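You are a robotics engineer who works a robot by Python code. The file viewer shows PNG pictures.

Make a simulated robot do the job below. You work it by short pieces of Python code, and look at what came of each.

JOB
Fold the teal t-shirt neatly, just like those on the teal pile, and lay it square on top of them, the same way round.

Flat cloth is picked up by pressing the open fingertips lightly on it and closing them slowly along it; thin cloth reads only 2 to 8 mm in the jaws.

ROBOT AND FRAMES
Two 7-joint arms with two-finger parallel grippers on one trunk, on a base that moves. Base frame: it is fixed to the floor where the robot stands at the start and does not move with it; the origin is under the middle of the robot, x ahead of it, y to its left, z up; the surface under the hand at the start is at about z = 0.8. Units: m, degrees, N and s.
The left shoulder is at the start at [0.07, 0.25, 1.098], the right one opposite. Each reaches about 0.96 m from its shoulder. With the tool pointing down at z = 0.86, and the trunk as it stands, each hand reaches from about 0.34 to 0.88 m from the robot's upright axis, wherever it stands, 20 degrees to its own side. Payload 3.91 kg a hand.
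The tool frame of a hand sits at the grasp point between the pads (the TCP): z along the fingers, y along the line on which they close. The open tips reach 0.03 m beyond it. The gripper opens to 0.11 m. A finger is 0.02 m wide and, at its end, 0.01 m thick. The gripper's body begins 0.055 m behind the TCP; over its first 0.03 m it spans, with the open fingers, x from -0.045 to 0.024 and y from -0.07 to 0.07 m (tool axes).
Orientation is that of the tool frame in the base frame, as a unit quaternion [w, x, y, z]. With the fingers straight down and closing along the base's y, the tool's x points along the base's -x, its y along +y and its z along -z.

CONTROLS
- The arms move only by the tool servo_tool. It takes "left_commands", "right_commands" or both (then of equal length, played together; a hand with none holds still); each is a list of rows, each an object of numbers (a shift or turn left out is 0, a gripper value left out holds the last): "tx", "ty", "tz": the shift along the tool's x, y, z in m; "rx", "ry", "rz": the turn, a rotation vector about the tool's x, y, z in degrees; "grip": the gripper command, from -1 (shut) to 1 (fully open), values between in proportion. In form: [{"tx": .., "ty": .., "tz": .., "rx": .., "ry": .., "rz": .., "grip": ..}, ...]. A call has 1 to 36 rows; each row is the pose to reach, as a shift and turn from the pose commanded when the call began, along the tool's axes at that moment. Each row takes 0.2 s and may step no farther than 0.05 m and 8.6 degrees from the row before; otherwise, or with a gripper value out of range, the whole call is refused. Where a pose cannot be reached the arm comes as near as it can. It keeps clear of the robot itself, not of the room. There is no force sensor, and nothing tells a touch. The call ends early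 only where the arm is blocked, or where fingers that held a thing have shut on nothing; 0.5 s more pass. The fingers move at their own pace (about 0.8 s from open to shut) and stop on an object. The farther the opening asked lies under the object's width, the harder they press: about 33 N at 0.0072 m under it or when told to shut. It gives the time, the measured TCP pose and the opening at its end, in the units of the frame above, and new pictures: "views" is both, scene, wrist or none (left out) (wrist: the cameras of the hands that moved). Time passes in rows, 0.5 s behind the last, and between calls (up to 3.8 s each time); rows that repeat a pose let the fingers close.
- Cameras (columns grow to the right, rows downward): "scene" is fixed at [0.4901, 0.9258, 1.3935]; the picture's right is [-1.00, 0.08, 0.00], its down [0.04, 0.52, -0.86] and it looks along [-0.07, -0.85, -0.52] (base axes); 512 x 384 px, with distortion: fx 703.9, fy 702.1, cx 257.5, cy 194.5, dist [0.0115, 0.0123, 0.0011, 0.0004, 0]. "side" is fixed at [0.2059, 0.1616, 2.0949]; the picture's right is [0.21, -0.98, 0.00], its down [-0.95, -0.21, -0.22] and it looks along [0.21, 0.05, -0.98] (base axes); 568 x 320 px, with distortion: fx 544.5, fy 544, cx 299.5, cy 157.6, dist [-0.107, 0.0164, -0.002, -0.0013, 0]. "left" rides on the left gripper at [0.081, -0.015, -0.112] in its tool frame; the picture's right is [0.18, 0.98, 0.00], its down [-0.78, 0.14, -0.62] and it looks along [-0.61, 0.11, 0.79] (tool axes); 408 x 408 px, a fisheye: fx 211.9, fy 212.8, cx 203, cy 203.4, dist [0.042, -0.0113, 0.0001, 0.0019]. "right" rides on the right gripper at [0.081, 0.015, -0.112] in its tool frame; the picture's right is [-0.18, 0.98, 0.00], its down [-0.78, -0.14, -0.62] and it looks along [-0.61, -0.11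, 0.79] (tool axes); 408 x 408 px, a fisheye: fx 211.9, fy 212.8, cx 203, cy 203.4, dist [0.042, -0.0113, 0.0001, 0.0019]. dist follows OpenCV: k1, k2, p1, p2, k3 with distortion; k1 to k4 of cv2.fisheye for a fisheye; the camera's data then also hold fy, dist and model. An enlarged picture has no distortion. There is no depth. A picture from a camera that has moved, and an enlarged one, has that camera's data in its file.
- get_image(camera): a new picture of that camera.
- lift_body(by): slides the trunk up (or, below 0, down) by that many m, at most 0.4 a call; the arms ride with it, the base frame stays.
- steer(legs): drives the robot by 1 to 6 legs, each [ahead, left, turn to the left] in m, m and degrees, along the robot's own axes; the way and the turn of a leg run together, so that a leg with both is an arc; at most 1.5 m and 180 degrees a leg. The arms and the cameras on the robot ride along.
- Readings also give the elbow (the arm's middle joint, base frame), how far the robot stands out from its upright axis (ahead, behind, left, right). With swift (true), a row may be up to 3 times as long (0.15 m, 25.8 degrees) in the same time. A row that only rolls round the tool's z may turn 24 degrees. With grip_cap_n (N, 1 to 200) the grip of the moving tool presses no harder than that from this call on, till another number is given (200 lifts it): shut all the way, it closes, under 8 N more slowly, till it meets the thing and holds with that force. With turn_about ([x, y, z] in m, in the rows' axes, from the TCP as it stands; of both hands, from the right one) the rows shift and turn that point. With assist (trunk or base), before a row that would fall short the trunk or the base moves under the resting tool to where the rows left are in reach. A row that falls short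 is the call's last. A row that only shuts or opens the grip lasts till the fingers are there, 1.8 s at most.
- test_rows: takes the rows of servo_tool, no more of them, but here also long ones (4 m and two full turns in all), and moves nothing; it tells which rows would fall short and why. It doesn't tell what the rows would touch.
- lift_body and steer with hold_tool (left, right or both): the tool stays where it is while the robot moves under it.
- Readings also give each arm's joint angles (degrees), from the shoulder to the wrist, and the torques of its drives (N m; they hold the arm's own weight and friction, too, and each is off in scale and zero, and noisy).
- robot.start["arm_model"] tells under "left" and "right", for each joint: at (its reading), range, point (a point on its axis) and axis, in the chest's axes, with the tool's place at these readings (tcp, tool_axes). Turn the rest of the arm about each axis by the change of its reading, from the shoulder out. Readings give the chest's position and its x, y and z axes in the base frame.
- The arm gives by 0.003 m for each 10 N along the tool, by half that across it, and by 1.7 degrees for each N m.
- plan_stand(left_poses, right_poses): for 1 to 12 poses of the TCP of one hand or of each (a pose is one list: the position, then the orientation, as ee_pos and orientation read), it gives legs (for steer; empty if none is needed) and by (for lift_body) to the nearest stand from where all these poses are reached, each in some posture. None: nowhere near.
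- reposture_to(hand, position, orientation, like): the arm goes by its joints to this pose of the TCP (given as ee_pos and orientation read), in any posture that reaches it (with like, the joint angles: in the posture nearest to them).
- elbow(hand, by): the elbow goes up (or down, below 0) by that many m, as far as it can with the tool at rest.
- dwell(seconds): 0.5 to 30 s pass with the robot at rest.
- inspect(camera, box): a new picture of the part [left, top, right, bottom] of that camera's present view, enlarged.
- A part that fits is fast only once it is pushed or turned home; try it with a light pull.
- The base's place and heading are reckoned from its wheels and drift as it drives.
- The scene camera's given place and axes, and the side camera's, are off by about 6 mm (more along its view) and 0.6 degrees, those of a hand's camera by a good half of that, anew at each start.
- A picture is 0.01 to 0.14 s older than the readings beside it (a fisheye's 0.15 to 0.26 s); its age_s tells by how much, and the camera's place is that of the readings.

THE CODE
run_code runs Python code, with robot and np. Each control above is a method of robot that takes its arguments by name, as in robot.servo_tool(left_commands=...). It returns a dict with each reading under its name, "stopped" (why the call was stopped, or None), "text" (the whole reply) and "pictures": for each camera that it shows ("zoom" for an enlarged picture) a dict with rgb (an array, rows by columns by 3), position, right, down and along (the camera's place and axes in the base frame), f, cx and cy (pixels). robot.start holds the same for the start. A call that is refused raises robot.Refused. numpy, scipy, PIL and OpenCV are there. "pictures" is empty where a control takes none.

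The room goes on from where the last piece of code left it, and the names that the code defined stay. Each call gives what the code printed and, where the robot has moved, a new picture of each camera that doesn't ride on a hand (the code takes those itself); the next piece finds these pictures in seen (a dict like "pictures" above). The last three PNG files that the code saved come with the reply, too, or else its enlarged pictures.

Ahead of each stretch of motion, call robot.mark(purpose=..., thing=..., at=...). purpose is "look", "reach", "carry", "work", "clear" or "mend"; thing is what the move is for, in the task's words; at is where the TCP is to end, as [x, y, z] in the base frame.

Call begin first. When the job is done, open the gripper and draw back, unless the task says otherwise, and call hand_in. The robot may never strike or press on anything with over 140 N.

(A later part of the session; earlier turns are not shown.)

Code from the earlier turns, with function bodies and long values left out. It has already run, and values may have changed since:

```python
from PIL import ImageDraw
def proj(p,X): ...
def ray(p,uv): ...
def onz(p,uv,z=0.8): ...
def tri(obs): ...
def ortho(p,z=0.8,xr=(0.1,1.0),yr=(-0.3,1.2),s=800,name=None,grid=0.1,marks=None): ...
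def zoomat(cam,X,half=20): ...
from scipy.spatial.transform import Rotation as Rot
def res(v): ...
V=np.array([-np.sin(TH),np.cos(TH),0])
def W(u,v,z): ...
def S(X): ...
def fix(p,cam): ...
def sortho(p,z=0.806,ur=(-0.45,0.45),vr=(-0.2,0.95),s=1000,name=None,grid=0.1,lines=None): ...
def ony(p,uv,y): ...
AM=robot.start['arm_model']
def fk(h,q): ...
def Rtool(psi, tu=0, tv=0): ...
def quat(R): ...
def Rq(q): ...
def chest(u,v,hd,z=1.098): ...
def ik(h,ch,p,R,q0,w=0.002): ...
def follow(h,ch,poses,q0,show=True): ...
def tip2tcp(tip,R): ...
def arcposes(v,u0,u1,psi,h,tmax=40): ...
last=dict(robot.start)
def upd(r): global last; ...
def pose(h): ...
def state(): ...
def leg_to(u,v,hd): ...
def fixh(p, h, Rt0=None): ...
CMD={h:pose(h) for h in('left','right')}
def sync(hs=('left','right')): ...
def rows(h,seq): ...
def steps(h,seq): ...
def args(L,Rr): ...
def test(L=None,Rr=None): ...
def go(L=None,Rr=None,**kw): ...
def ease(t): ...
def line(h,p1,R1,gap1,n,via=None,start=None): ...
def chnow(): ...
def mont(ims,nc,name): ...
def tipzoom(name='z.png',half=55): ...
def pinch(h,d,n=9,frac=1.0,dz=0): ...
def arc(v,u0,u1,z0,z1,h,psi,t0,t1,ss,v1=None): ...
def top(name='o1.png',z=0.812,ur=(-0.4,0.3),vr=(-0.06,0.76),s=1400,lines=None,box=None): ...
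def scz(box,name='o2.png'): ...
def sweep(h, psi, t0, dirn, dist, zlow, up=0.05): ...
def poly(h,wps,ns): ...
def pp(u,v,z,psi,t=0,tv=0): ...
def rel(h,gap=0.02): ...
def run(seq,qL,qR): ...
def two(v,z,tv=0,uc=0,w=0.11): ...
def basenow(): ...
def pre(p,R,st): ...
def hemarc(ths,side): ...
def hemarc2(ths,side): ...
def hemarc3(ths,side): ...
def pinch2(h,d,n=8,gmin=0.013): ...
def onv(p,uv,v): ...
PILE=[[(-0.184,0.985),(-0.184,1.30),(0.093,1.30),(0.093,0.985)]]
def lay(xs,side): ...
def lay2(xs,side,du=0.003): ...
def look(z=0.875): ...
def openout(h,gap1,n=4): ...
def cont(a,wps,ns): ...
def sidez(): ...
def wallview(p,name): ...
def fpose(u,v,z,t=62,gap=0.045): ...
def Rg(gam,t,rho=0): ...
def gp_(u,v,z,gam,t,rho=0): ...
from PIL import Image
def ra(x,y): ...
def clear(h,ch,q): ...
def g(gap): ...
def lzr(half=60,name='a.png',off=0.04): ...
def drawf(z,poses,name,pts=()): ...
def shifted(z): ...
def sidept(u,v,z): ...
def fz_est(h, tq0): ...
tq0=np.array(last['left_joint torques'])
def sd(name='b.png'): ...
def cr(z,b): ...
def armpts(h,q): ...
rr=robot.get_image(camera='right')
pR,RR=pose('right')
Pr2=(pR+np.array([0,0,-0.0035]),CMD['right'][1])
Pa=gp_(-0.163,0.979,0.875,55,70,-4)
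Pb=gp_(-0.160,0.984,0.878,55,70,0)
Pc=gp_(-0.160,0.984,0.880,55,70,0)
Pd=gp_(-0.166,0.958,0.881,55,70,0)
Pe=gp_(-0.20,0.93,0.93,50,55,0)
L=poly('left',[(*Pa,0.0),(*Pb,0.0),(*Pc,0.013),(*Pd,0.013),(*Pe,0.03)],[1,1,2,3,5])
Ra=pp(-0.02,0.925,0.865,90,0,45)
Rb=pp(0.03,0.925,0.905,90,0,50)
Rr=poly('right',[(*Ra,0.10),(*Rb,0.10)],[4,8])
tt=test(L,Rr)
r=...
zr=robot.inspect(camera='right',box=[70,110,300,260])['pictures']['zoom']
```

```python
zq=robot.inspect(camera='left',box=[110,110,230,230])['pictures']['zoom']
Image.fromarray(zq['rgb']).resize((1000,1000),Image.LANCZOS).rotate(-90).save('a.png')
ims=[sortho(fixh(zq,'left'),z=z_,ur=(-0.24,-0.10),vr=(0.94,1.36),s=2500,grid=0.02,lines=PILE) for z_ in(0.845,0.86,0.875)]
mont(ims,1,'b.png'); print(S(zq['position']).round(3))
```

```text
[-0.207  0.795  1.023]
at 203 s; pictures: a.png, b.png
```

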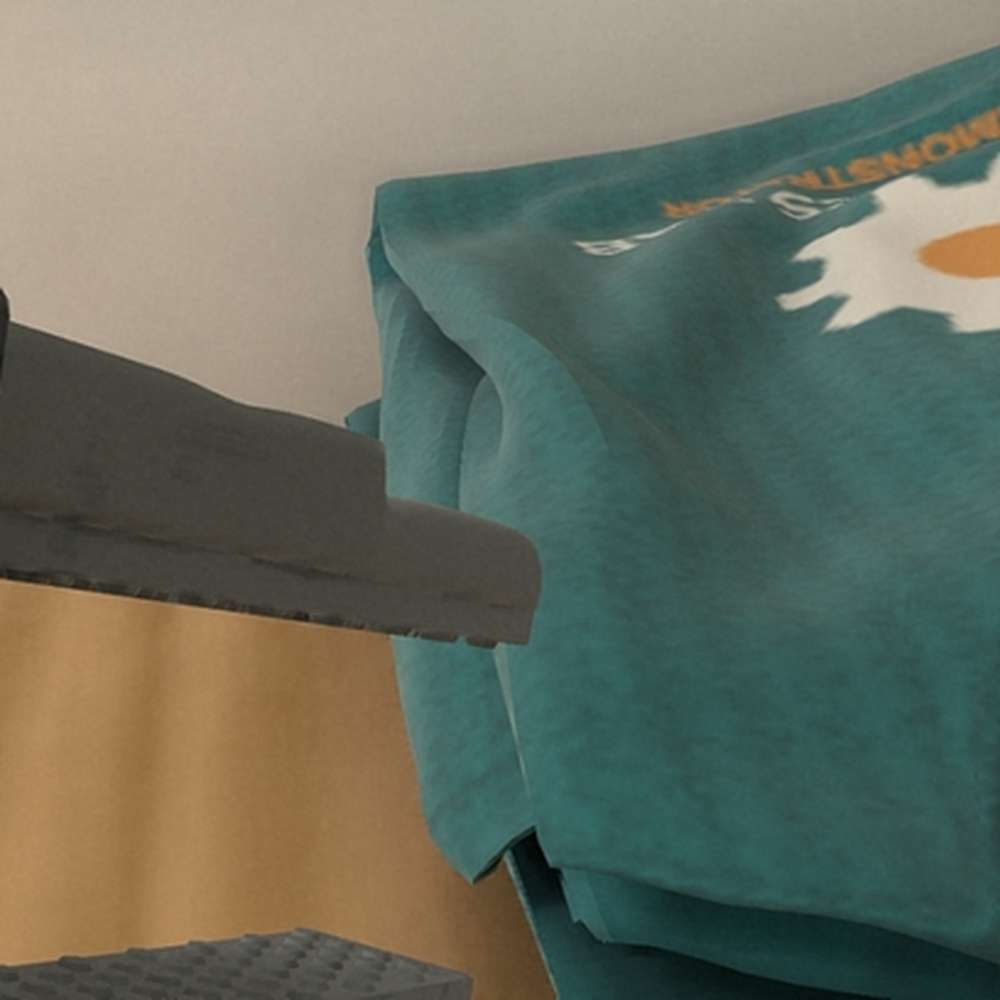

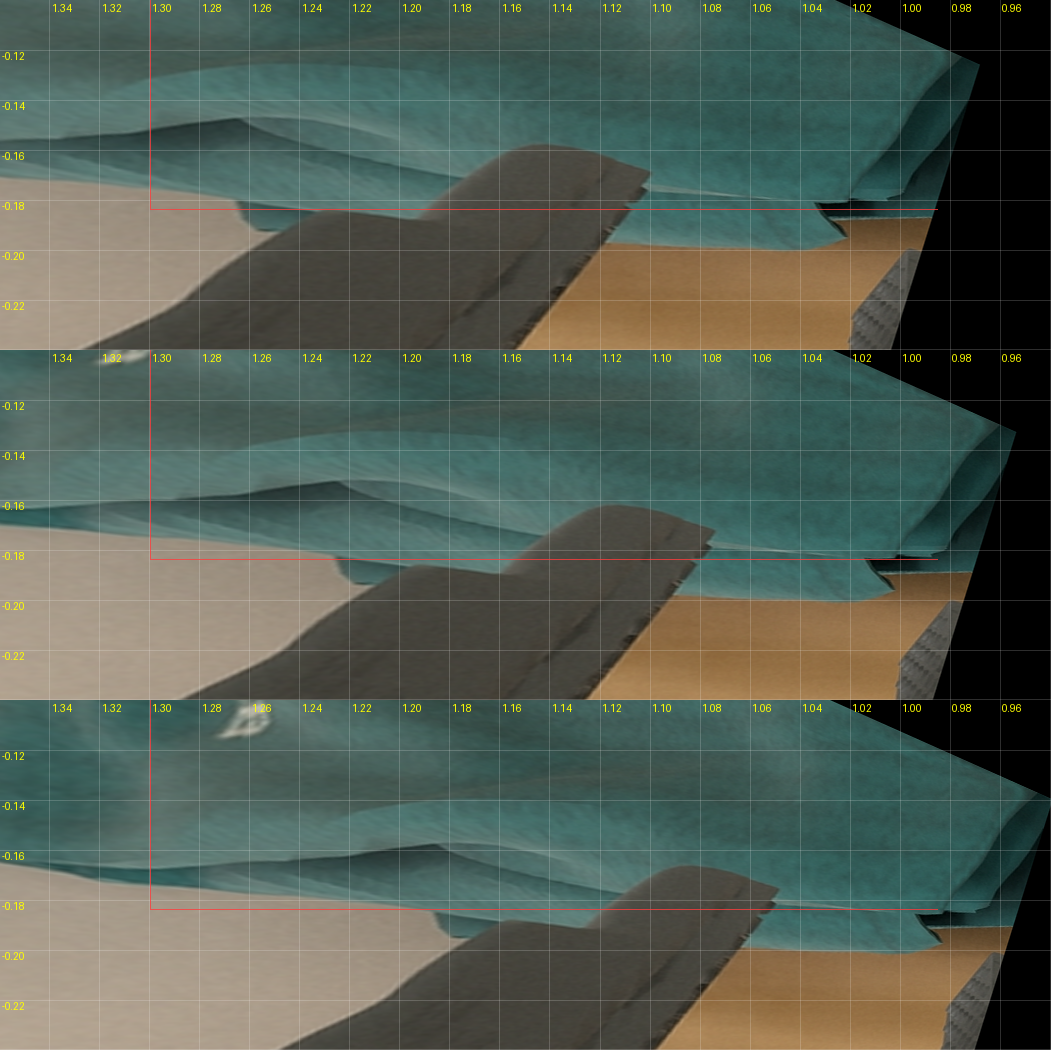

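```python
zL=robot.inspect(camera='left',box=[110,20,230,190])['pictures']['zoom']
zR=robot.inspect(camera='right',box=[140,150,330,250])['pictures']['zoom']
Image.fromarray(zL['rgb']).resize((1000,1000),Image.LANCZOS).rotate(-90).save('a.png')
Image.fromarray(zR['rgb']).resize((1000,1000),Image.LANCZOS).rotate(180).save('b.png')
print(S(zR['position']).round(3))
```

```text
[0.017 0.764 0.933]
at 203 s; pictures: a.png, b.png
```

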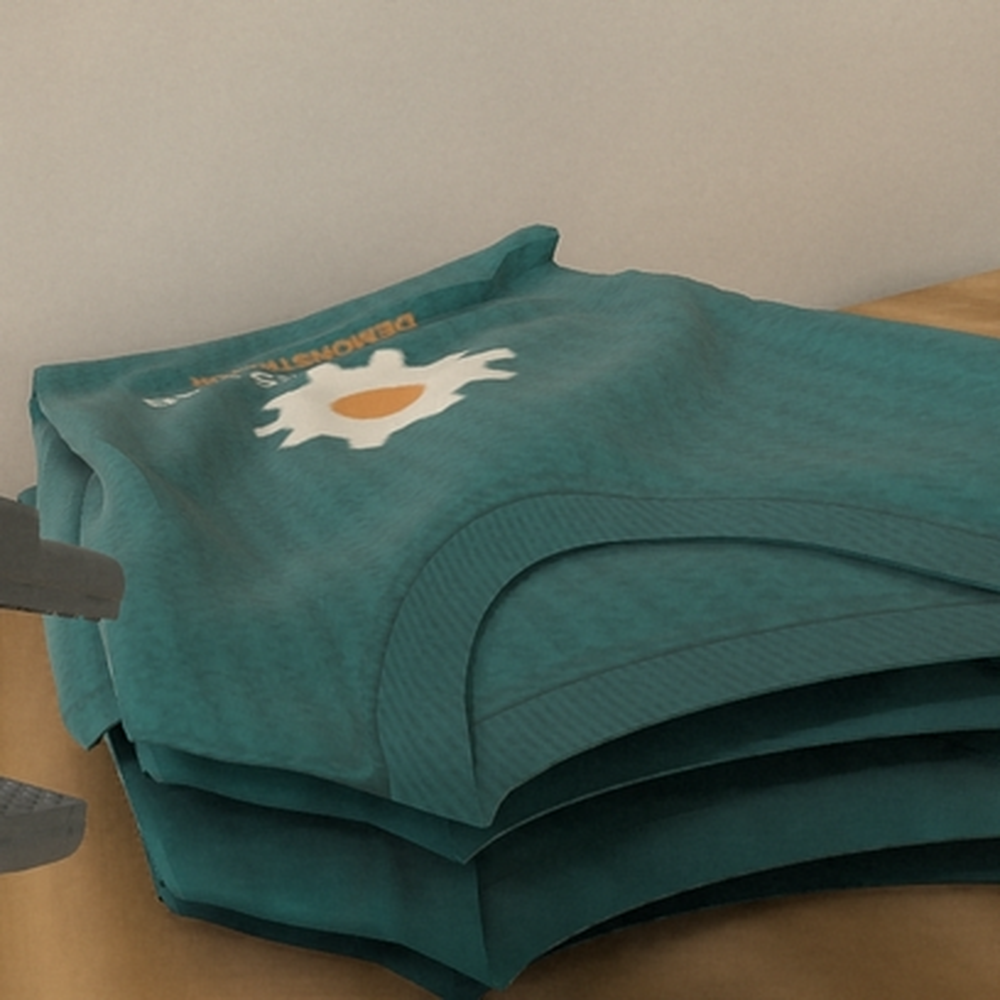

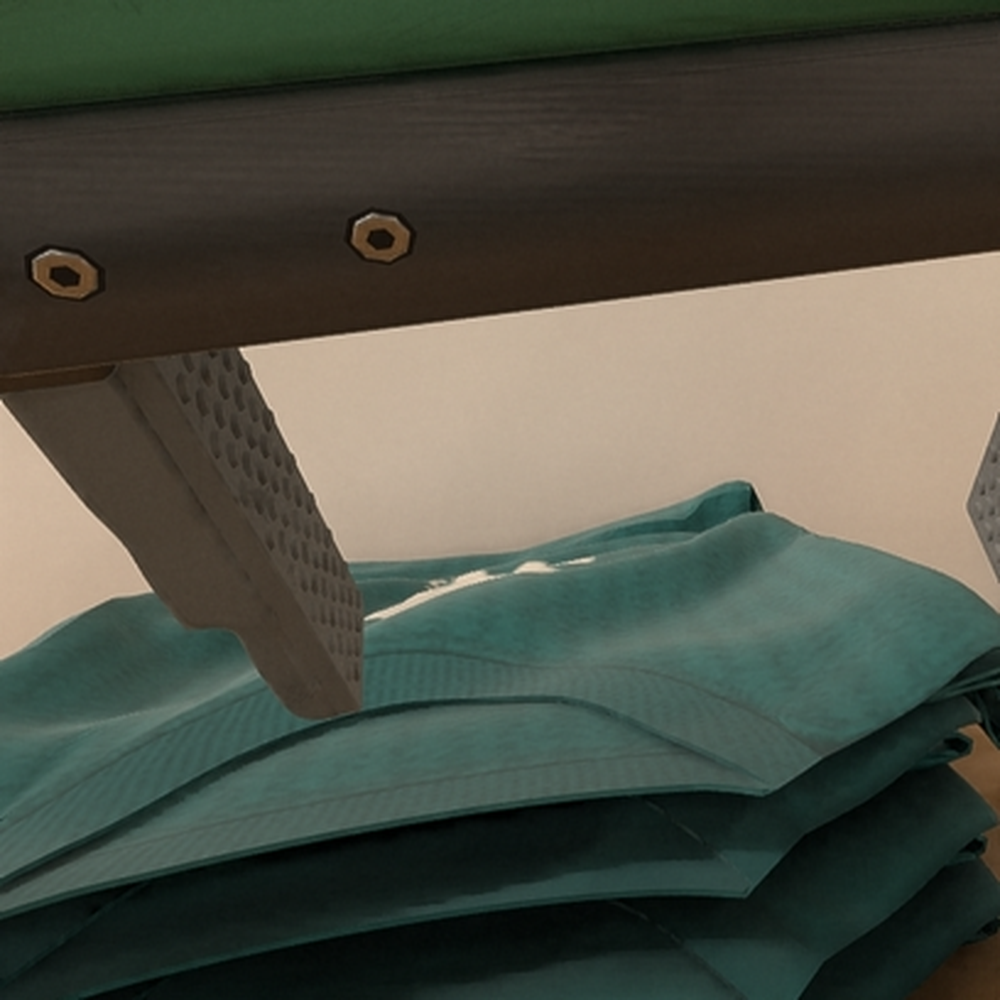

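```python
def r180(x,y): return ((1000-x)*0.408,(1000-y)*0.408)
FL,FR=fixh(zL,'left'),fixh(zR,'right')
for nm,a,b in(('farcorner',(556,229),(750,484)),('corner2',(490,280),(690,520)),('petal',(385,352),(470,575)),('petal2',(512,352),(590,560)),('ridge',(690,285),(765,515)),('neck',(640,537),(440,697))):
    X,e=tri([(FL,ra(*a)),(FR,r180(*b))]); print(nm,S(X).round(3),[float(x) for x in e])
for nm,a in(('nearcorner',(35,368)),('mid',(300,322))):
    d_=ray(FL,ra(*a)); 
    for v_ in(1.30,1.32):
        t_=(v_-S(FL['position'])[1])/(d_@V); print(nm,S(FL['position']+t_*d_).round(3))
```

```text
farcorner [0.105 1.286 0.903] [0.0002, 0.0002]
corner2 [0.069 1.278 0.889] [0.0009, 0.0009]
petal [-0.031  1.178  0.894] [0.0042, 0.0042]
petal2 [0.016 1.165 0.89 ] [0.0003, 0.0003]
ridge [0.09  1.172 0.896] [0.0002, 0.0002]
neck [-0.026  1.024  0.876] [0.0003, 0.0003]
nearcorner [-0.167  1.3    0.899]
nearcorner [-0.166  1.32   0.894]
mid [-0.02   1.3    0.886]
mid [-0.013  1.32   0.881]
at 203 s; pictures: none, as the robot has not moved
```

```python
zR0=robot.inspect(camera='right',box=[90,170,190,250])['pictures']['zoom']
Image.fromarray(zR0['rgb']).resize((1000,1000),Image.LANCZOS).rotate(180).save('a.png')
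ch=chnow(); qR=np.array(last['right_joint angles']); qL=np.array(last['left_joint angles']); AL,_=armpts('left',qL)
print(np.degrees(Rot.from_matrix(Rg(90,50,90).T@CMD['right'][1]).magnitude()))
for gam,t_ in((125,70),(110,70),(115,65)):
    q=qR.copy(); print(gam,t_)
    for (w,f_,rho) in [((0.07,0.94,0.895),0.5,118),((0.114,0.965,0.875),1,145),((0.10,1.01,0.875),1,145),((0.03,1.0,0.882),1,172)]:
        p,R=gp_(*w,90+(gam-90)*f_,50+(t_-50)*f_,rho); q,e,er=ik('right',ch,p,R,q); AR,E=armpts('right',q)
        print('  ',w,q.round(0),round(e,4),round(er,1),'elb',E[3].round(2),'wr',E[5].round(2),'d',np.linalg.norm(AL[:,None]-AR[None],axis=2).min().round(3),'cam',S(p+R@np.array([0.081,0.015,-0.112])).round(2))
```

```text
1.4859483003478638e-14
125 70
   (0.07, 0.94, 0.895) [  87.   74. -115.  112.  -90.    7. -169.] 0.0239 8.1 elb [0.1  0.43 1.17] wr [0.08 0.76 1.01] d 0.273 cam [0.07 0.78 0.91]
   (0.114, 0.965, 0.875) [  19.   39.   -3.   95.  -90.   73. -169.] 0.0584 17.2 elb [-0.01  0.5   0.9 ] wr [0.17 0.8  1.02] d 0.28 cam [0.14 0.8  0.89]
   (0.1, 1.01, 0.875) [  24.   39.  -12.   92.  -90.   67. -169.] 0.0532 16.2 elb [0.   0.52 0.91] wr [0.15 0.84 1.01] d 0.279 cam [0.12 0.85 0.89]
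   (0.03, 1.0, 0.882) [  19.   36.  -10.   90.  -80.   69. -164.] 0.0 0.0 elb [-0.03  0.51  0.89] wr [0.15 0.83 0.96] d 0.276 cam [0.04 0.84 0.93]
110 70
   (0.07, 0.94, 0.895) [  71.   76.  -96.  111.  -90.   10. -169.] 0.0086 2.9 elb [0.09 0.41 1.15] wr [0.09 0.76 1.01] d 0.284 cam [0.05 0.78 0.91]
   (0.114, 0.965, 0.875) [  14.   45.   -8.   98.  -90.   53. -169.] 0.0292 9.4 elb [-0.01  0.45  0.92] wr [0.15 0.78 0.99] d 0.285 cam [0.09 0.8  0.89]
   (0.1, 1.01, 0.875) [  20.   45.  -17.   95.  -90.   49. -169.] 0.0242 7.9 elb [0.01 0.48 0.92] wr [0.14 0.82 0.98] d 0.283 cam [0.08 0.85 0.89]
   (0.03, 1.0, 0.882) [  14.   44.  -16.  100.  -84.   46. -151.] 0.0 0.0 elb [-0.01  0.46  0.91] wr [0.1  0.81 0.96] d 0.269 cam [-0.    0.85  0.93]
115 65
   (0.07, 0.94, 0.895) [  73.   75.  -97.  111.  -90.   14. -169.] 0.0119 4.1 elb [0.09 0.42 1.15] wr [0.09 0.76 1.02] d 0.282 cam [0.05 0.78 0.92]
   (0.114, 0.965, 0.875) [  18.   46.  -11.   96.  -90.   60. -169.] 0.0317 10.0 elb [0.01 0.46 0.93] wr [0.16 0.79 1.01] d 0.285 cam [0.11 0.8  0.9 ]
   (0.1, 1.01, 0.875) [  24.   45.  -20.   93.  -90.   55. -169.] 0.0267 8.6 elb [0.02 0.49 0.94] wr [0.15 0.83 1.  ] d 0.283 cam [0.09 0.85 0.9 ]
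   (0.03, 1.0, 0.882) [  18.   45.  -18.   98.  -84.   53. -151.] 0.0 0.0 elb [0.   0.47 0.92] wr [0.11 0.82 0.97] d 0.271 cam [0.01 0.85 0.95]
at 203 s; pictures: a.png
```

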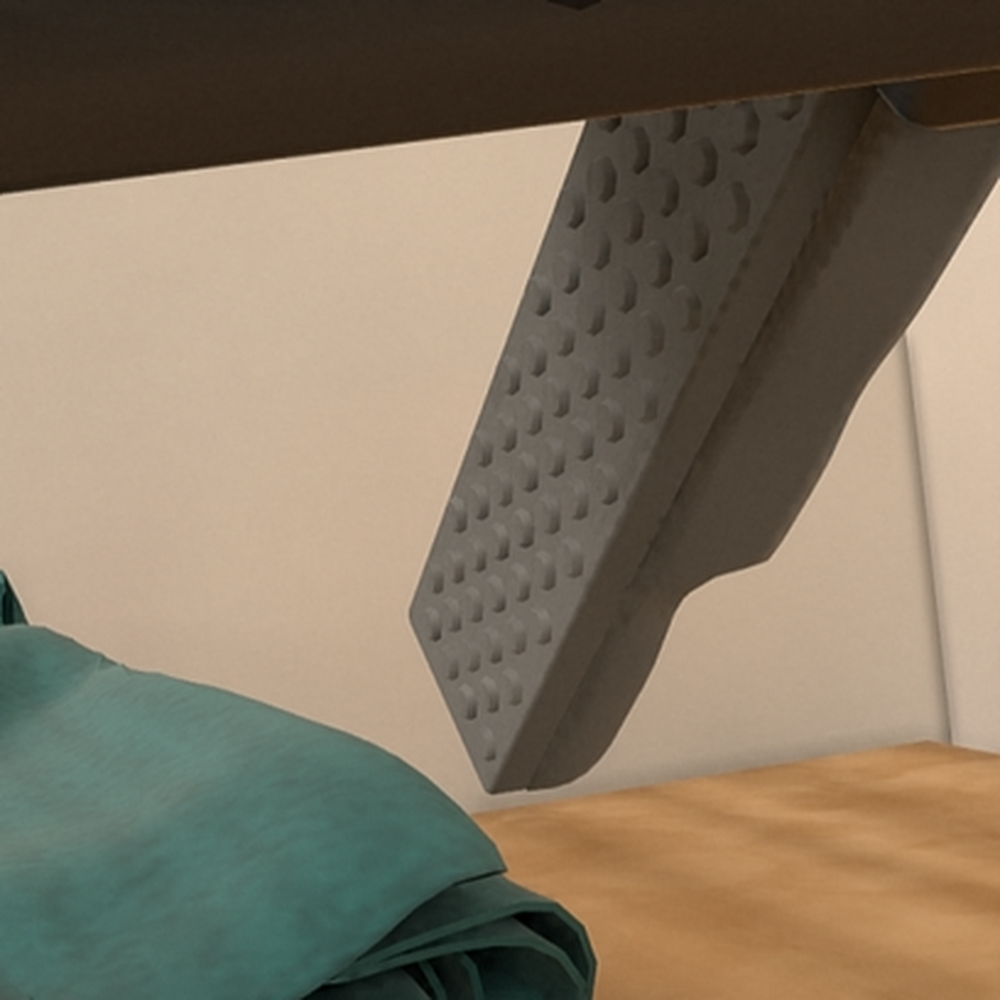

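```python
zR0=robot.inspect(camera='right',box=[105,145,175,215])['pictures']['zoom']
Image.fromarray(zR0['rgb']).resize((1000,1000),Image.LANCZOS).rotate(180).save('a.png')
print(np.array(AM['right']['range']).round(0).tolist())
for gam,t_ in((125,70),(110,70),(100,70)):
    q=qR.copy(); print(gam,t_)
    for (w,f_,rho) in [((0.05,0.93,0.91),0.25,60),((0.07,0.94,0.91),0.5,30),((0.09,0.95,0.90),0.75,0),((0.114,0.965,0.875),1,-30),((0.10,1.01,0.875),1,-30),((0.03,1.0,0.882),1,-5)]:
        p,R=gp_(*w,90+(gam-90)*f_,50+(t_-50)*f_,rho); q,e,er=ik('right',ch,p,R,q); AR,E=armpts('right',q)
        print('  ',w,q.round(0),round(e,4),round(er,1),'elb',E[3].round(2),'wr',E[5].round(2),'d',np.linalg.norm(AL[:,None]-AR[None],axis=2).min().round(3),'cam',S(p+R@np.array([0.081,0.015,-0.112])).round(2))
```

```text
[[-66.0, 170.0], [-23.0, 147.0], [-147.0, 147.0], [2.0, 144.0], [-164.0, 164.0], [-115.0, 115.0], [-172.0, 172.0]]
125 70
   (0.05, 0.93, 0.91) [ 113.   70. -144.  115. -138.    2. -169.] 0.0065 1.7 elb [0.1  0.44 1.23] wr [0.07 0.75 1.03] d 0.266 cam [0.1  0.78 0.93]
   (0.07, 0.94, 0.91) [ 111.   64. -144.  103. -161.  -16. -169.] 0.0291 7.9 elb [0.11 0.49 1.24] wr [0.13 0.79 1.02] d 0.285 cam [0.17 0.82 0.93]
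   (0.09, 0.95, 0.9) [ 109.   51. -144.   83. -161.  -38. -169.] 0.096 33.2 elb [0.1  0.58 1.26] wr [0.2  0.86 1.05] d 0.285 cam [0.22 0.86 0.95]
   (0.114, 0.965, 0.875) [  80.   23. -137.    5. -161.  -96. -169.] 0.1658 55.1 elb [0.04 0.76 1.11] wr [0.34 0.96 1.04] d 0.248 cam [0.25 0.91 0.95]
   (0.1, 1.01, 0.875) [  81.   18. -141.    5. -161.  -90. -169.] 0.1594 52.7 elb [0.02 0.78 1.11] wr [0.31 1.01 1.05] d 0.237 cam [0.23 0.95 0.95]
   (0.03, 1.0, 0.882) [  75.   19. -131.    5. -161.  -96. -169.] 0.1625 35.6 elb [0.01 0.78 1.08] wr [0.3  0.99 0.98] d 0.233 cam [0.18 0.94 0.92]
110 70
   (0.05, 0.93, 0.91) [ 113.   71. -143.  116. -137.    5. -169.] 0.0 0.0 elb [0.1  0.43 1.23] wr [0.07 0.75 1.04] d 0.268 cam [0.09 0.77 0.93]
   (0.07, 0.94, 0.91) [ 113.   67. -144.  108. -161.   -6. -169.] 0.0192 5.7 elb [0.1  0.47 1.24] wr [0.1  0.77 1.03] d 0.285 cam [0.16 0.8  0.93]
   (0.09, 0.95, 0.9) [ 112.   54. -144.   96. -161.  -15. -169.] 0.0895 29.5 elb [0.1  0.55 1.27] wr [0.14 0.85 1.05] d 0.285 cam [0.2  0.84 0.95]
   (0.114, 0.965, 0.875) [ 109.   42. -144.   79. -161.  -25. -169.] 0.1513 55.3 elb [0.09 0.63 1.27] wr [0.18 0.93 1.06] d 0.285 cam [0.23 0.88 0.95]
   (0.1, 1.01, 0.875) [ 110.   37. -144.   84. -161.  -13. -169.] 0.1428 52.0 elb [0.08 0.66 1.28] wr [0.12 0.96 1.07] d 0.284 cam [0.22 0.92 0.95]
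   (0.03, 1.0, 0.882) [ 113.   44. -144.  100. -161.   -7. -169.] 0.0958 33.5 elb [0.09 0.61 1.29] wr [0.07 0.9  1.06] d 0.272 cam [0.15 0.9  0.92]
100 70
   (0.05, 0.93, 0.91) [ 106.   74. -134.  118. -137.   10. -169.] 0.0 0.0 elb [0.1  0.42 1.21] wr [0.06 0.75 1.04] d 0.267 cam [0.08 0.77 0.93]
   (0.07, 0.94, 0.91) [ 113.   68. -144.  112. -161.   -0. -169.] 0.0131 4.5 elb [0.1  0.45 1.24] wr [0.09 0.76 1.04] d 0.285 cam [0.15 0.8  0.93]
   (0.09, 0.95, 0.9) [ 114.   55. -144.  103. -161.   -0. -169.] 0.0828 26.6 elb [0.1  0.54 1.27] wr [0.1  0.84 1.06] d 0.285 cam [0.19 0.83 0.95]
   (0.114, 0.965, 0.875) [ 113.   40. -144.  103. -161.   20. -169.] 0.1519 49.1 elb [0.08 0.64 1.3 ] wr [0.03 0.92 1.06] d 0.265 cam [0.21 0.86 0.95]
   (0.1, 1.01, 0.875) [ 112.   35. -144.  100. -161.   20. -169.] 0.1372 46.0 elb [0.07 0.67 1.3 ] wr [0.02 0.95 1.06] d 0.259 cam [0.2  0.9  0.95]
   (0.03, 1.0, 0.882) [ 115.   45. -144.  108. -161.   10. -169.] 0.0853 29.7 elb [0.09 0.61 1.29] wr [0.03 0.89 1.07] d 0.248 cam [0.13 0.88 0.92]
at 203 s; pictures: a.png
```

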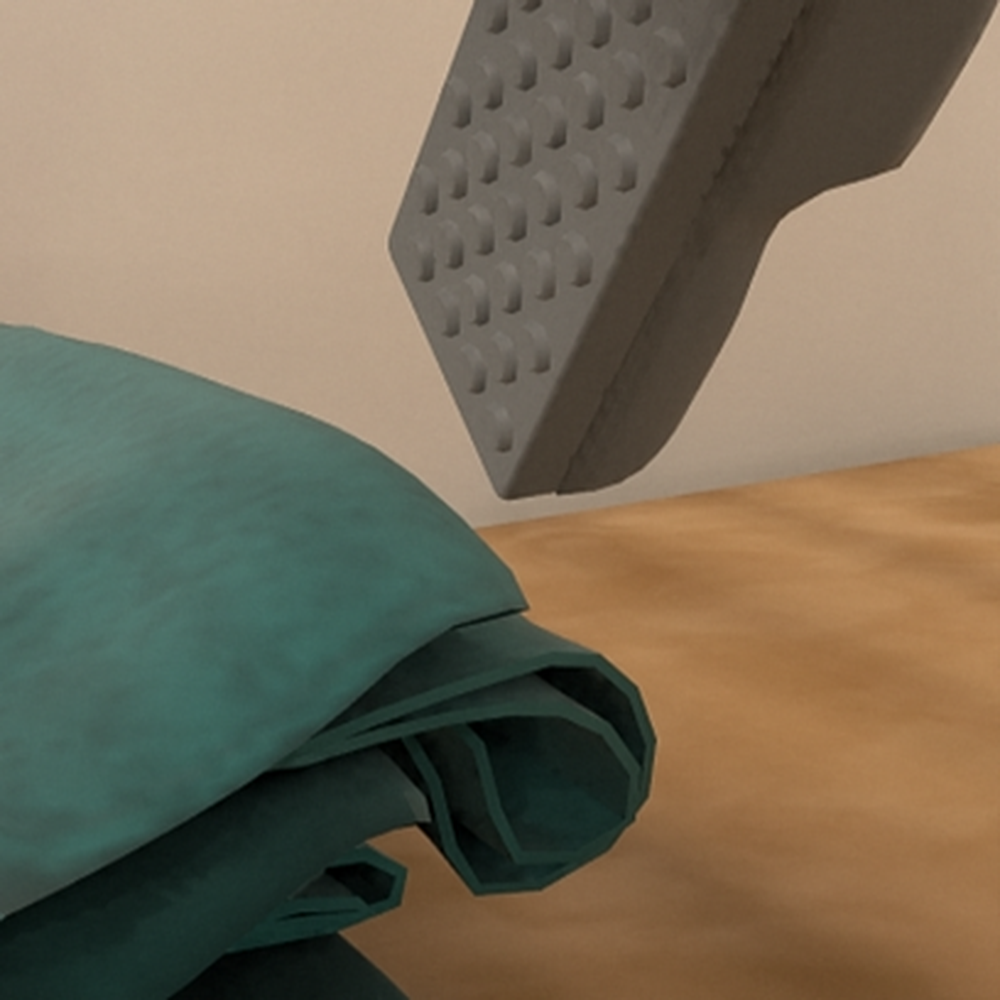

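```python
for gam,t_ in((125,70),(110,70),(100,70)):
    q=np.array([87,70,-111,100,-130,-50,-92.]); print(gam,t_)
    for (w,f_,rho) in [((0.114,0.965,0.875),1,150),((0.10,1.01,0.875),1,150),((0.03,1.0,0.882),1,172)]:
        p,R=gp_(*w,90+(gam-90)*f_,50+(t_-50)*f_,rho); q,e,er=ik('right',ch,p,R,q); AR,E=armpts('right',q)
        print('  ',w,q.round(0),round(e,4),round(er,1),'elb',E[3].round(2),'wr',E[5].round(2),'d',np.linalg.norm(AL[:,None]-AR[None],axis=2).min().round(3),'cam',S(p+R@np.array([0.081,0.015,-0.112])).round(2))
Pq=gp_(0.112,0.962,0.878,115,70,155)
Rr=line('right',*Pq,0.02,11)
tt=test(None,Rr)
Rr2=Rr+poly('right',[(*gp_(0.10,1.01,0.875,115,70,155),0.02)],[1])[-1:]+[(*gp_(0.065,1.005,0.88,115,70,163),0.02),(*gp_(0.03,1.0,0.882,115,70,171),0.02)]
tt=test(None,Rr2)
```

```text
125 70
   (0.114, 0.965, 0.875) [  95.   57. -139.   77. -157.  -52.  -68.] 0.0 0.0 elb [0.11 0.54 1.19] wr [0.23 0.8  0.95] d 0.285 cam [0.13 0.8  0.9 ]
   (0.1, 1.01, 0.875) [  94.   52. -137.   75. -155.  -50.  -68.] 0.0 0.0 elb [0.11 0.58 1.19] wr [0.22 0.84 0.95] d 0.285 cam [0.12 0.85 0.9 ]
   (0.03, 1.0, 0.882) [  99.   53. -141.   90. -149.  -40.  -53.] 0.0 0.0 elb [0.11 0.56 1.21] wr [0.15 0.83 0.96] d 0.276 cam [0.04 0.84 0.93]
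110 70
   (0.114, 0.965, 0.875) [  95.   63. -136.   89. -147.  -34.  -75.] 0.0 0.0 elb [0.11 0.5  1.19] wr [0.18 0.77 0.95] d 0.285 cam [0.09 0.8  0.9 ]
   (0.1, 1.01, 0.875) [  93.   58. -132.   87. -144.  -31.  -76.] 0.0 0.0 elb [0.11 0.54 1.19] wr [0.17 0.82 0.95] d 0.285 cam [0.08 0.85 0.9 ]
   (0.03, 1.0, 0.882) [  93.   61. -131.  100. -134.  -22.  -67.] 0.0 0.0 elb [0.11 0.51 1.19] wr [0.1  0.81 0.96] d 0.269 cam [-0.    0.85  0.93]
100 70
   (0.114, 0.965, 0.875) [  89.   68. -127.   96. -136.  -21.  -86.] 0.0 0.0 elb [0.11 0.47 1.17] wr [0.15 0.76 0.95] d 0.285 cam [0.06 0.81 0.9 ]
   (0.1, 1.01, 0.875) [  86.   63. -122.   94. -132.  -18.  -89.] 0.0 0.0 elb [0.11 0.5  1.16] wr [0.14 0.81 0.95] d 0.285 cam [0.05 0.86 0.9 ]
   (0.03, 1.0, 0.882) [  71.   67. -103.  106. -111.   -6.  -94.] 0.0 0.0 elb [0.1  0.47 1.13] wr [0.07 0.8  0.96] d 0.261 cam [-0.03  0.86  0.93]
steps None (np.float64(0.012), np.float64(6.7))
right hand would fall short: row 4, 5, 6, 7, 8, 9, 10, 11 (row 4: joint 7 at its end (1 is at the shoulder); short by 0.007 m and 3.0 degrees; another posture of the arm reaches the last pose; with assist the robot looks for a place from which the rows are in reach)
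steps None (np.float64(0.05), np.float64(8.0))
right hand would fall short: row 4, 5, 6, 7, 8, 9, 10, 11, 12, 13 (row 4: joint 7 at its end (1 is at the shoulder); short by 0.007 m and 3.0 degrees; another posture of the arm reaches the last pose; with assist the robot looks for a place from which the rows are in reach)
at 203 s; pictures: scene, side
```

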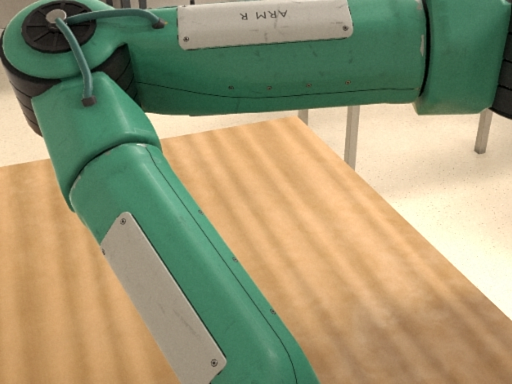

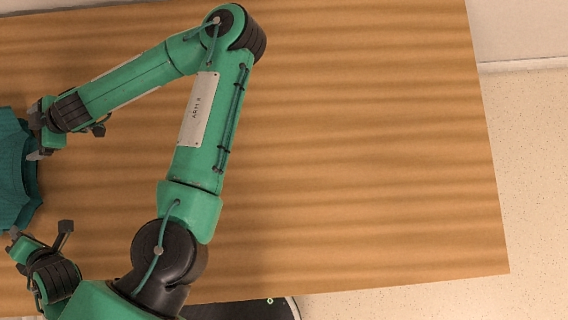

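```python
Pq=gp_(0.112,0.962,0.878,115,70,155)
qT,e,er=ik('right',ch,*Pq,np.array([88,68,-120,95,-135,-35,-85.])); print(qT.round(0),e,er)
def fkw(q):
    p,R,_=fk('right',q); return ch[0]+ch[1]@p,ch[1]@R
p0,R0=fkw(qR); dp=CMD['right'][0]-p0; dR=Rot.from_matrix(CMD['right'][1]@R0.T).as_rotvec(); print(dp.round(4),np.degrees(dR).round(2))
Rr=[]; n=12
for i in range(1,n+1):
    t_=min(ease(i/n),1); p,R=fkw(qR+(qT-qR)*t_); Rr.append((p+dp*(1-t_),Rot.from_rotvec(dR*(1-t_)).as_matrix()@R,0.10+(0.02-0.10)*min(1,t_*1.5)))
for p,R,gp in Rr: print([S(p+0.03*R[:,2]+s_*(gp/2+.005)*R[:,1]).round(3).tolist() for s_ in(1,-1)],S(p+R@np.array([0.081,0.015,-0.112])).round(3))
tt=test(None,Rr)
```

```text
[  97.   61. -138.   86. -151.  -40.  -67.] 2.8196116091180465e-06 0.0009992277968477895
[-0.0003  0.0017 -0.0013] [-0.25 -0.35 -0.11]
[[-0.016, 0.934, 0.906], [0.088, 0.931, 0.901]] [0.018 0.771 0.928]
[[-0.003, 0.944, 0.907], [0.092, 0.938, 0.895]] [0.022 0.78  0.921]
[[0.012, 0.954, 0.907], [0.095, 0.947, 0.889]] [0.027 0.789 0.914]
[[0.028, 0.963, 0.906], [0.098, 0.955, 0.884]] [0.033 0.798 0.907]
[[0.044, 0.97, 0.905], [0.101, 0.963, 0.88]] [0.04  0.806 0.901]
[[0.059, 0.974, 0.902], [0.102, 0.969, 0.877]] [0.048 0.811 0.897]
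[[0.074, 0.976, 0.897], [0.104, 0.972, 0.875]] [0.056 0.814 0.895]
[[0.084, 0.976, 0.894], [0.106, 0.973, 0.874]] [0.065 0.814 0.895]
[[0.091, 0.974, 0.893], [0.111, 0.971, 0.871]] [0.075 0.811 0.897]
[[0.096, 0.971, 0.892], [0.115, 0.968, 0.868]] [0.084 0.808 0.9  ]
[[0.101, 0.967, 0.891], [0.118, 0.964, 0.866]] [0.092 0.804 0.904]
[[0.104, 0.964, 0.891], [0.12, 0.96, 0.865]] [0.099 0.801 0.907]
steps None (np.float64(0.014), np.float64(6.3))
every row is in reach
at 203 s; pictures: scene, side
```

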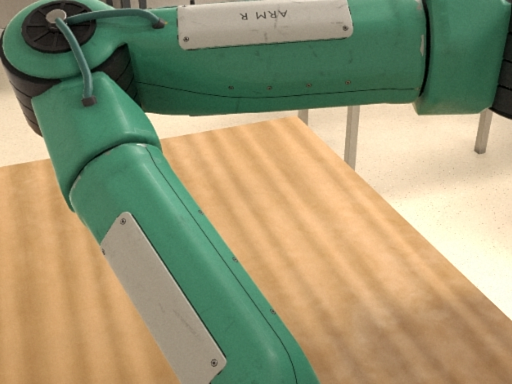

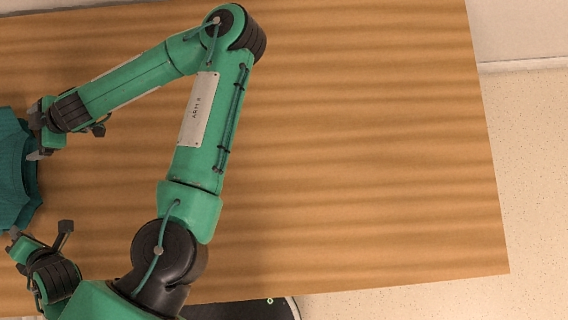

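```python
Rr=[(p-V*0.010*np.sin(np.pi*(i+1)/len(Rr)),R,gp) for i,(p,R,gp) in enumerate(Rr)]
tt=test(None,Rr)
if 'short' not in tt['text']:
    robot.mark(purpose='mend',thing='teal t-shirt, hem corner of the far side flap',at=[float(x) for x in Rr[-1][0]])
    r=go(None,Rr); print(r['stopped']); state()
def rzr(half=60,name='a.png',off=0.04):
    p,R=pose('right'); z=zoomat('right',p+off*R[:,2],half=half)
    Image.fromarray(z['rgb']).resize((1000,1000),Image.LANCZOS).rotate(90).save(name); return z
def rb(x,y): return ((1000-y)*0.408,x*0.408)
zr1=rzr()
def sfar(name='b.png'):
    zb=robot.inspect(camera='side',box=[0,92,66,152])['pictures']['zoom']
    sortho(fix(zb,'side'),z=0.87,ur=(0.0,0.16),vr=(0.90,1.06),s=5500,grid=0.02).save(name); return zb
zf1=sfar()
```

```text
steps None (np.float64(0.013), np.float64(6.3))
every row is in reach
None
left tcp [-0.2153  0.9123  0.9463] tip [-0.1994  0.9311  0.9291] gap 0.0302 q [14.1, -7.8, -63.8, 122.3, -37.3, -100.2, 132.1] tq [11.79, -7.05, 3.49, 9.61, -0.54, 0.75, 0.2]
right tcp [0.1245 0.9379 0.8872] tip [0.1126 0.9634 0.8769] gap 0.0197 q [100.1, 59.9, -143.9, 86.3, -146.2, -40.9, -70.5] tq [17.13, -3.45, 7.61, -0.99, 0.37, -1.22, -0.02]
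base [-0.539  0.627  0.   ] 55.2 chest z 1.19 t 206.1
at 206 s; pictures: scene, side, a.png, b.png
```

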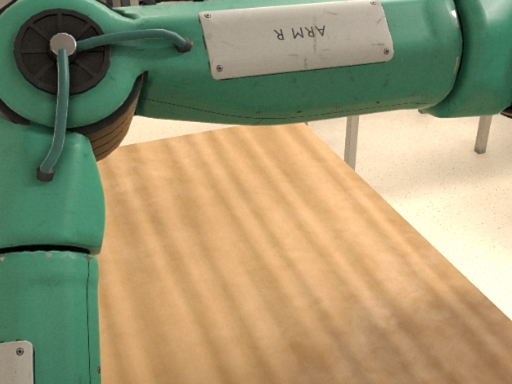

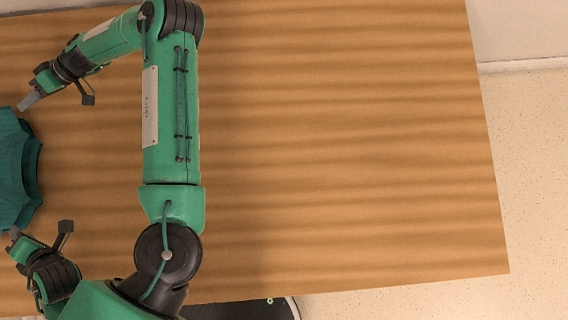

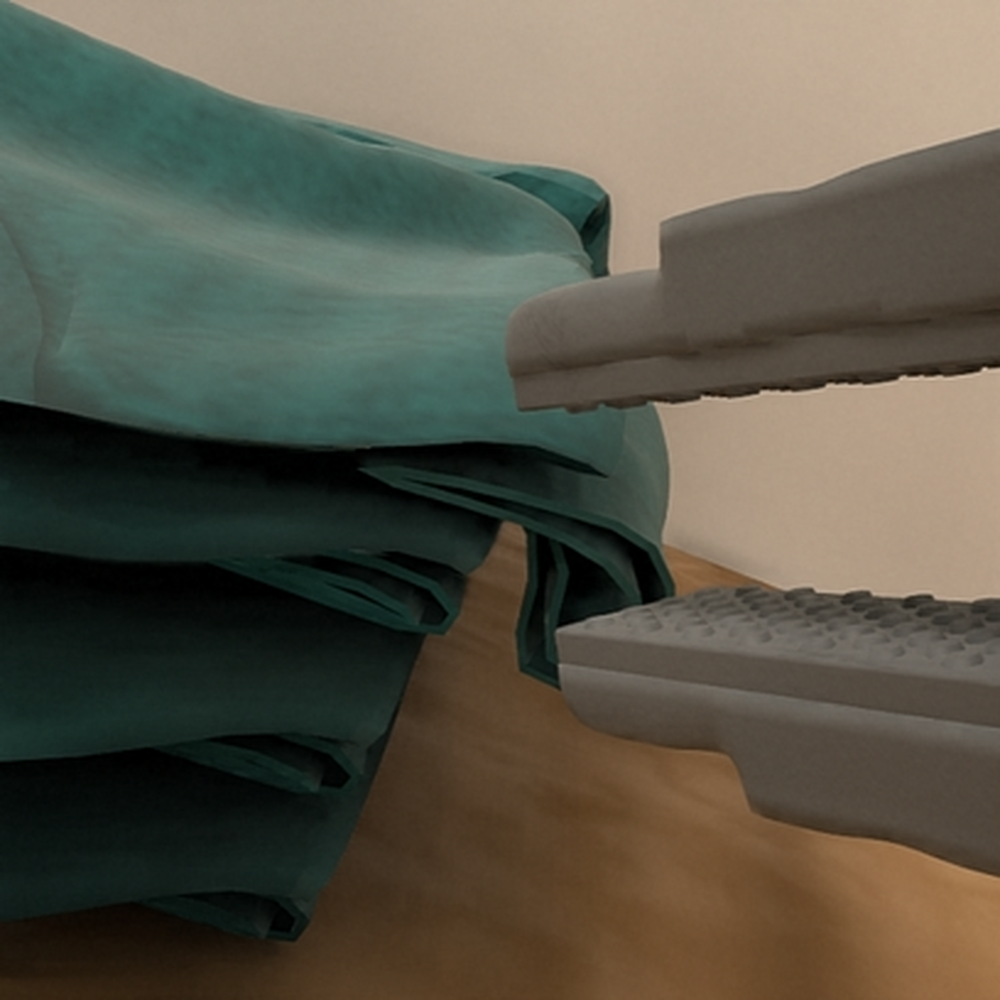

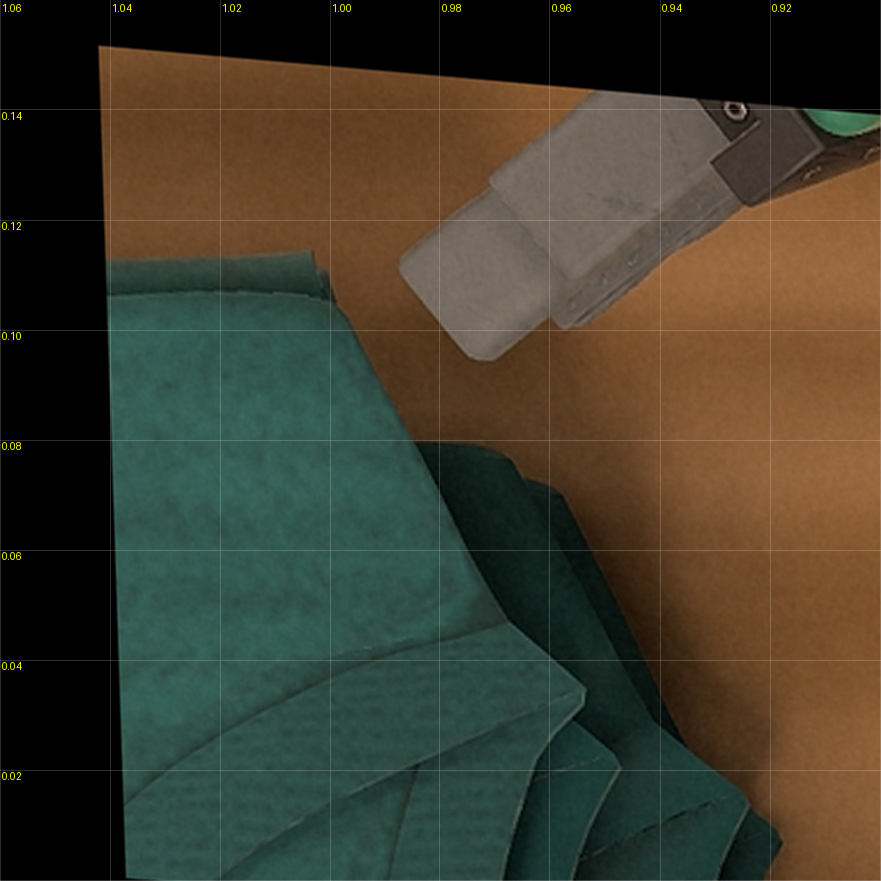

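```python
ft={'seam':((265,770),(360,469)),'outer top':((600,655),(655,545)),'upsh corner':((527,608),(610,476)),'upsh2':((455,627),(545,449)),'pile3 c':((403,868),(466,578)),'pile3 b':((400,905),(445,633)),'loop bottom':((472,893),(520,672)),'inner':((478,735),(567,570))}
FT={}
for nm,(a,b) in ft.items():
    X,e=tri([(zR0,r180(*a)),(zr1,rb(*b))]); X2,e2=tri([(fixh(zR0,'right'),r180(*a)),(fixh(zr1,'right'),rb(*b))]); FT[nm]=X; print(nm,S(X).round(4),float(e[0]),S(X2).round(4),float(e2[0]))
def drawr(z,poses,name,pts=(),rot=90):
    I=Image.fromarray(z['rgb']).resize((1000,1000),Image.LANCZOS).rotate(rot); d=ImageDraw.Draw(I)
    def px(X):
        q=proj(z,X)/0.408; return (q[1],1000-q[0]) if rot==90 else (1000-q[0],1000-q[1])
    for (p,R,gp),col in poses:
        for sy in(1,-1):
            c=lambda x,y,zz:px(p+x*R[:,0]+sy*(gp/2+y)*R[:,1]+zz*R[:,2])
            d.line([c(.01,0,0),c(.01,0,.03),c(-.01,0,.03),c(-.01,0,0)],fill=col,width=2)
            d.line([c(.01,0,.03),c(.01,.01,.03),c(.01,.01,0)],fill=col,width=2)
            d.line([c(.01,.01,.03),c(-.01,.01,.03),c(-.01,0,.03)],fill=col,width=1)
    for X in pts:
        a,b=px(X); d.ellipse([a-4,b-4,a+4,b+4],outline=(255,255,0))
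    I.save(name)
drawr(zr1,[((*pose('right'),0.0197),(255,0,0))],'a.png')
drawr(fixh(zr1,'right'),[((*pose('right'),0.0197),(255,0,0))],'b.png')
```

```text
seam [0.0896 0.993  0.8646] 0.001 [0.0881 0.9912 0.8646] 0.0018
outer top [0.1263 1.0027 0.8671] 0.0012 [0.1242 1.0003 0.867 ] 0.0019
upsh corner [0.1171 0.9963 0.8742] 0.0012 [0.1152 0.9941 0.8741] 0.0019
upsh2 [0.1084 0.992  0.8749] 0.0013 [0.1066 0.9899 0.8748] 0.002
pile3 c [0.1054 1.0039 0.852 ] 0.0031 [0.1036 1.0015 0.8522] 0.0039
pile3 b [0.1063 1.0098 0.8445] 0.0012 [0.1045 1.0077 0.8447] 0.002
loop bottom [0.1183 1.022  0.8397] 0.001 [0.1163 1.0197 0.8399] 0.0018
inner [0.1183 1.0149 0.8575] 0.0008 [0.1163 1.0126 0.8575] 0.0016
at 206 s; pictures: a.png, b.png
```

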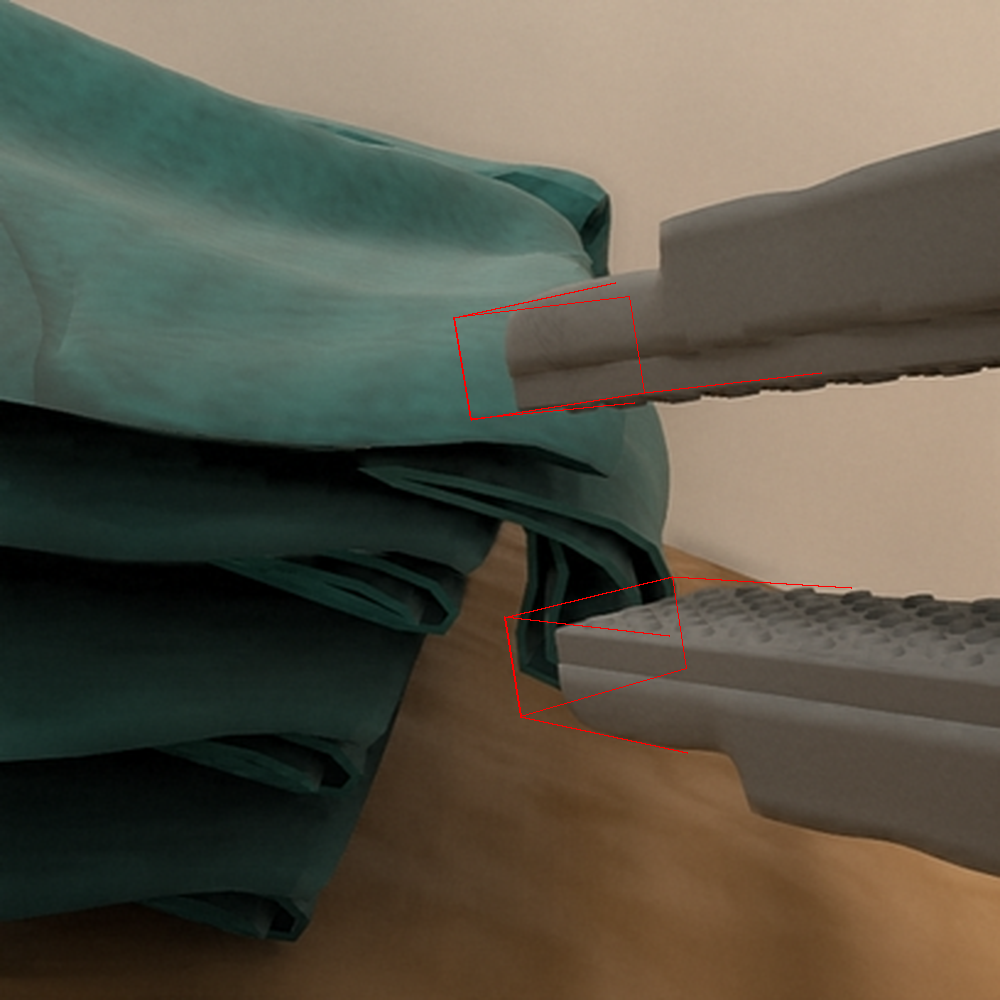

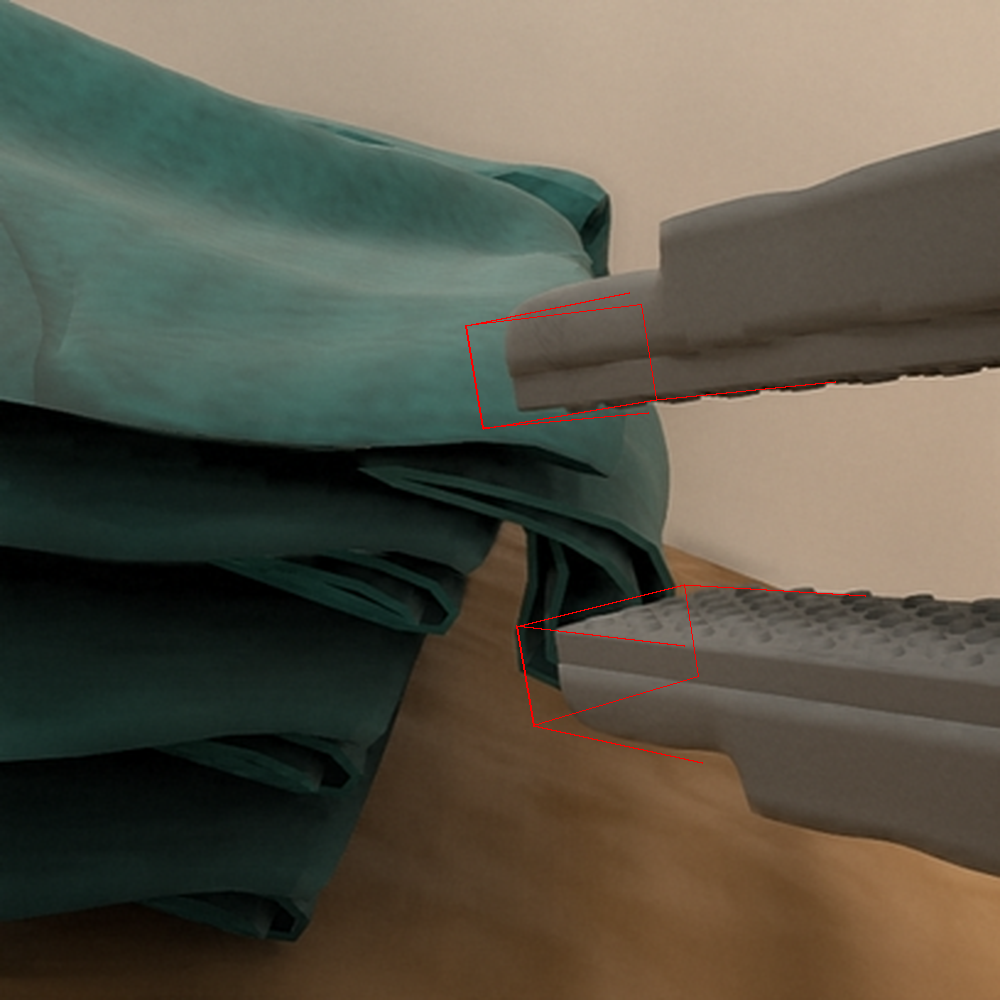

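```python
def gd(u,v,z,gam,t_,rho): return gp_(u+0.0043,v,z,gam,t_,rho)
cand=[((*gd(0.1145,0.997,0.8655,112,72,178),0.012),(255,0,0)),((*gd(0.1140,1.011,0.865,112,72,178),0.012),(255,255,0))]
drawr(zr1,cand,'a.png',pts=[W(0.1063,v_,0.862) for v_ in(0.985,1.0,1.015)])
drawr(zR0,cand,'b.png',pts=[W(0.1063,v_,0.862) for v_ in(0.985,1.0,1.015)],rot=180)
p,R=gp_(0.114,1.011,0.865,112,72,178)
for x_ in(-0.045,0.024):
    for y_ in(-0.07,0.07): print(S(p+R@np.array([x_,y_,-0.055])).round(3),S(p+R@np.array([x_,y_,-0.085])).round(3))
```

```text
[0.196 0.934 0.826] [0.207 0.908 0.835]
[0.175 0.972 0.959] [0.186 0.946 0.969]
[0.133 0.908 0.824] [0.143 0.881 0.833]
[0.112 0.946 0.957] [0.122 0.919 0.966]
at 206 s; pictures: a.png, b.png
```

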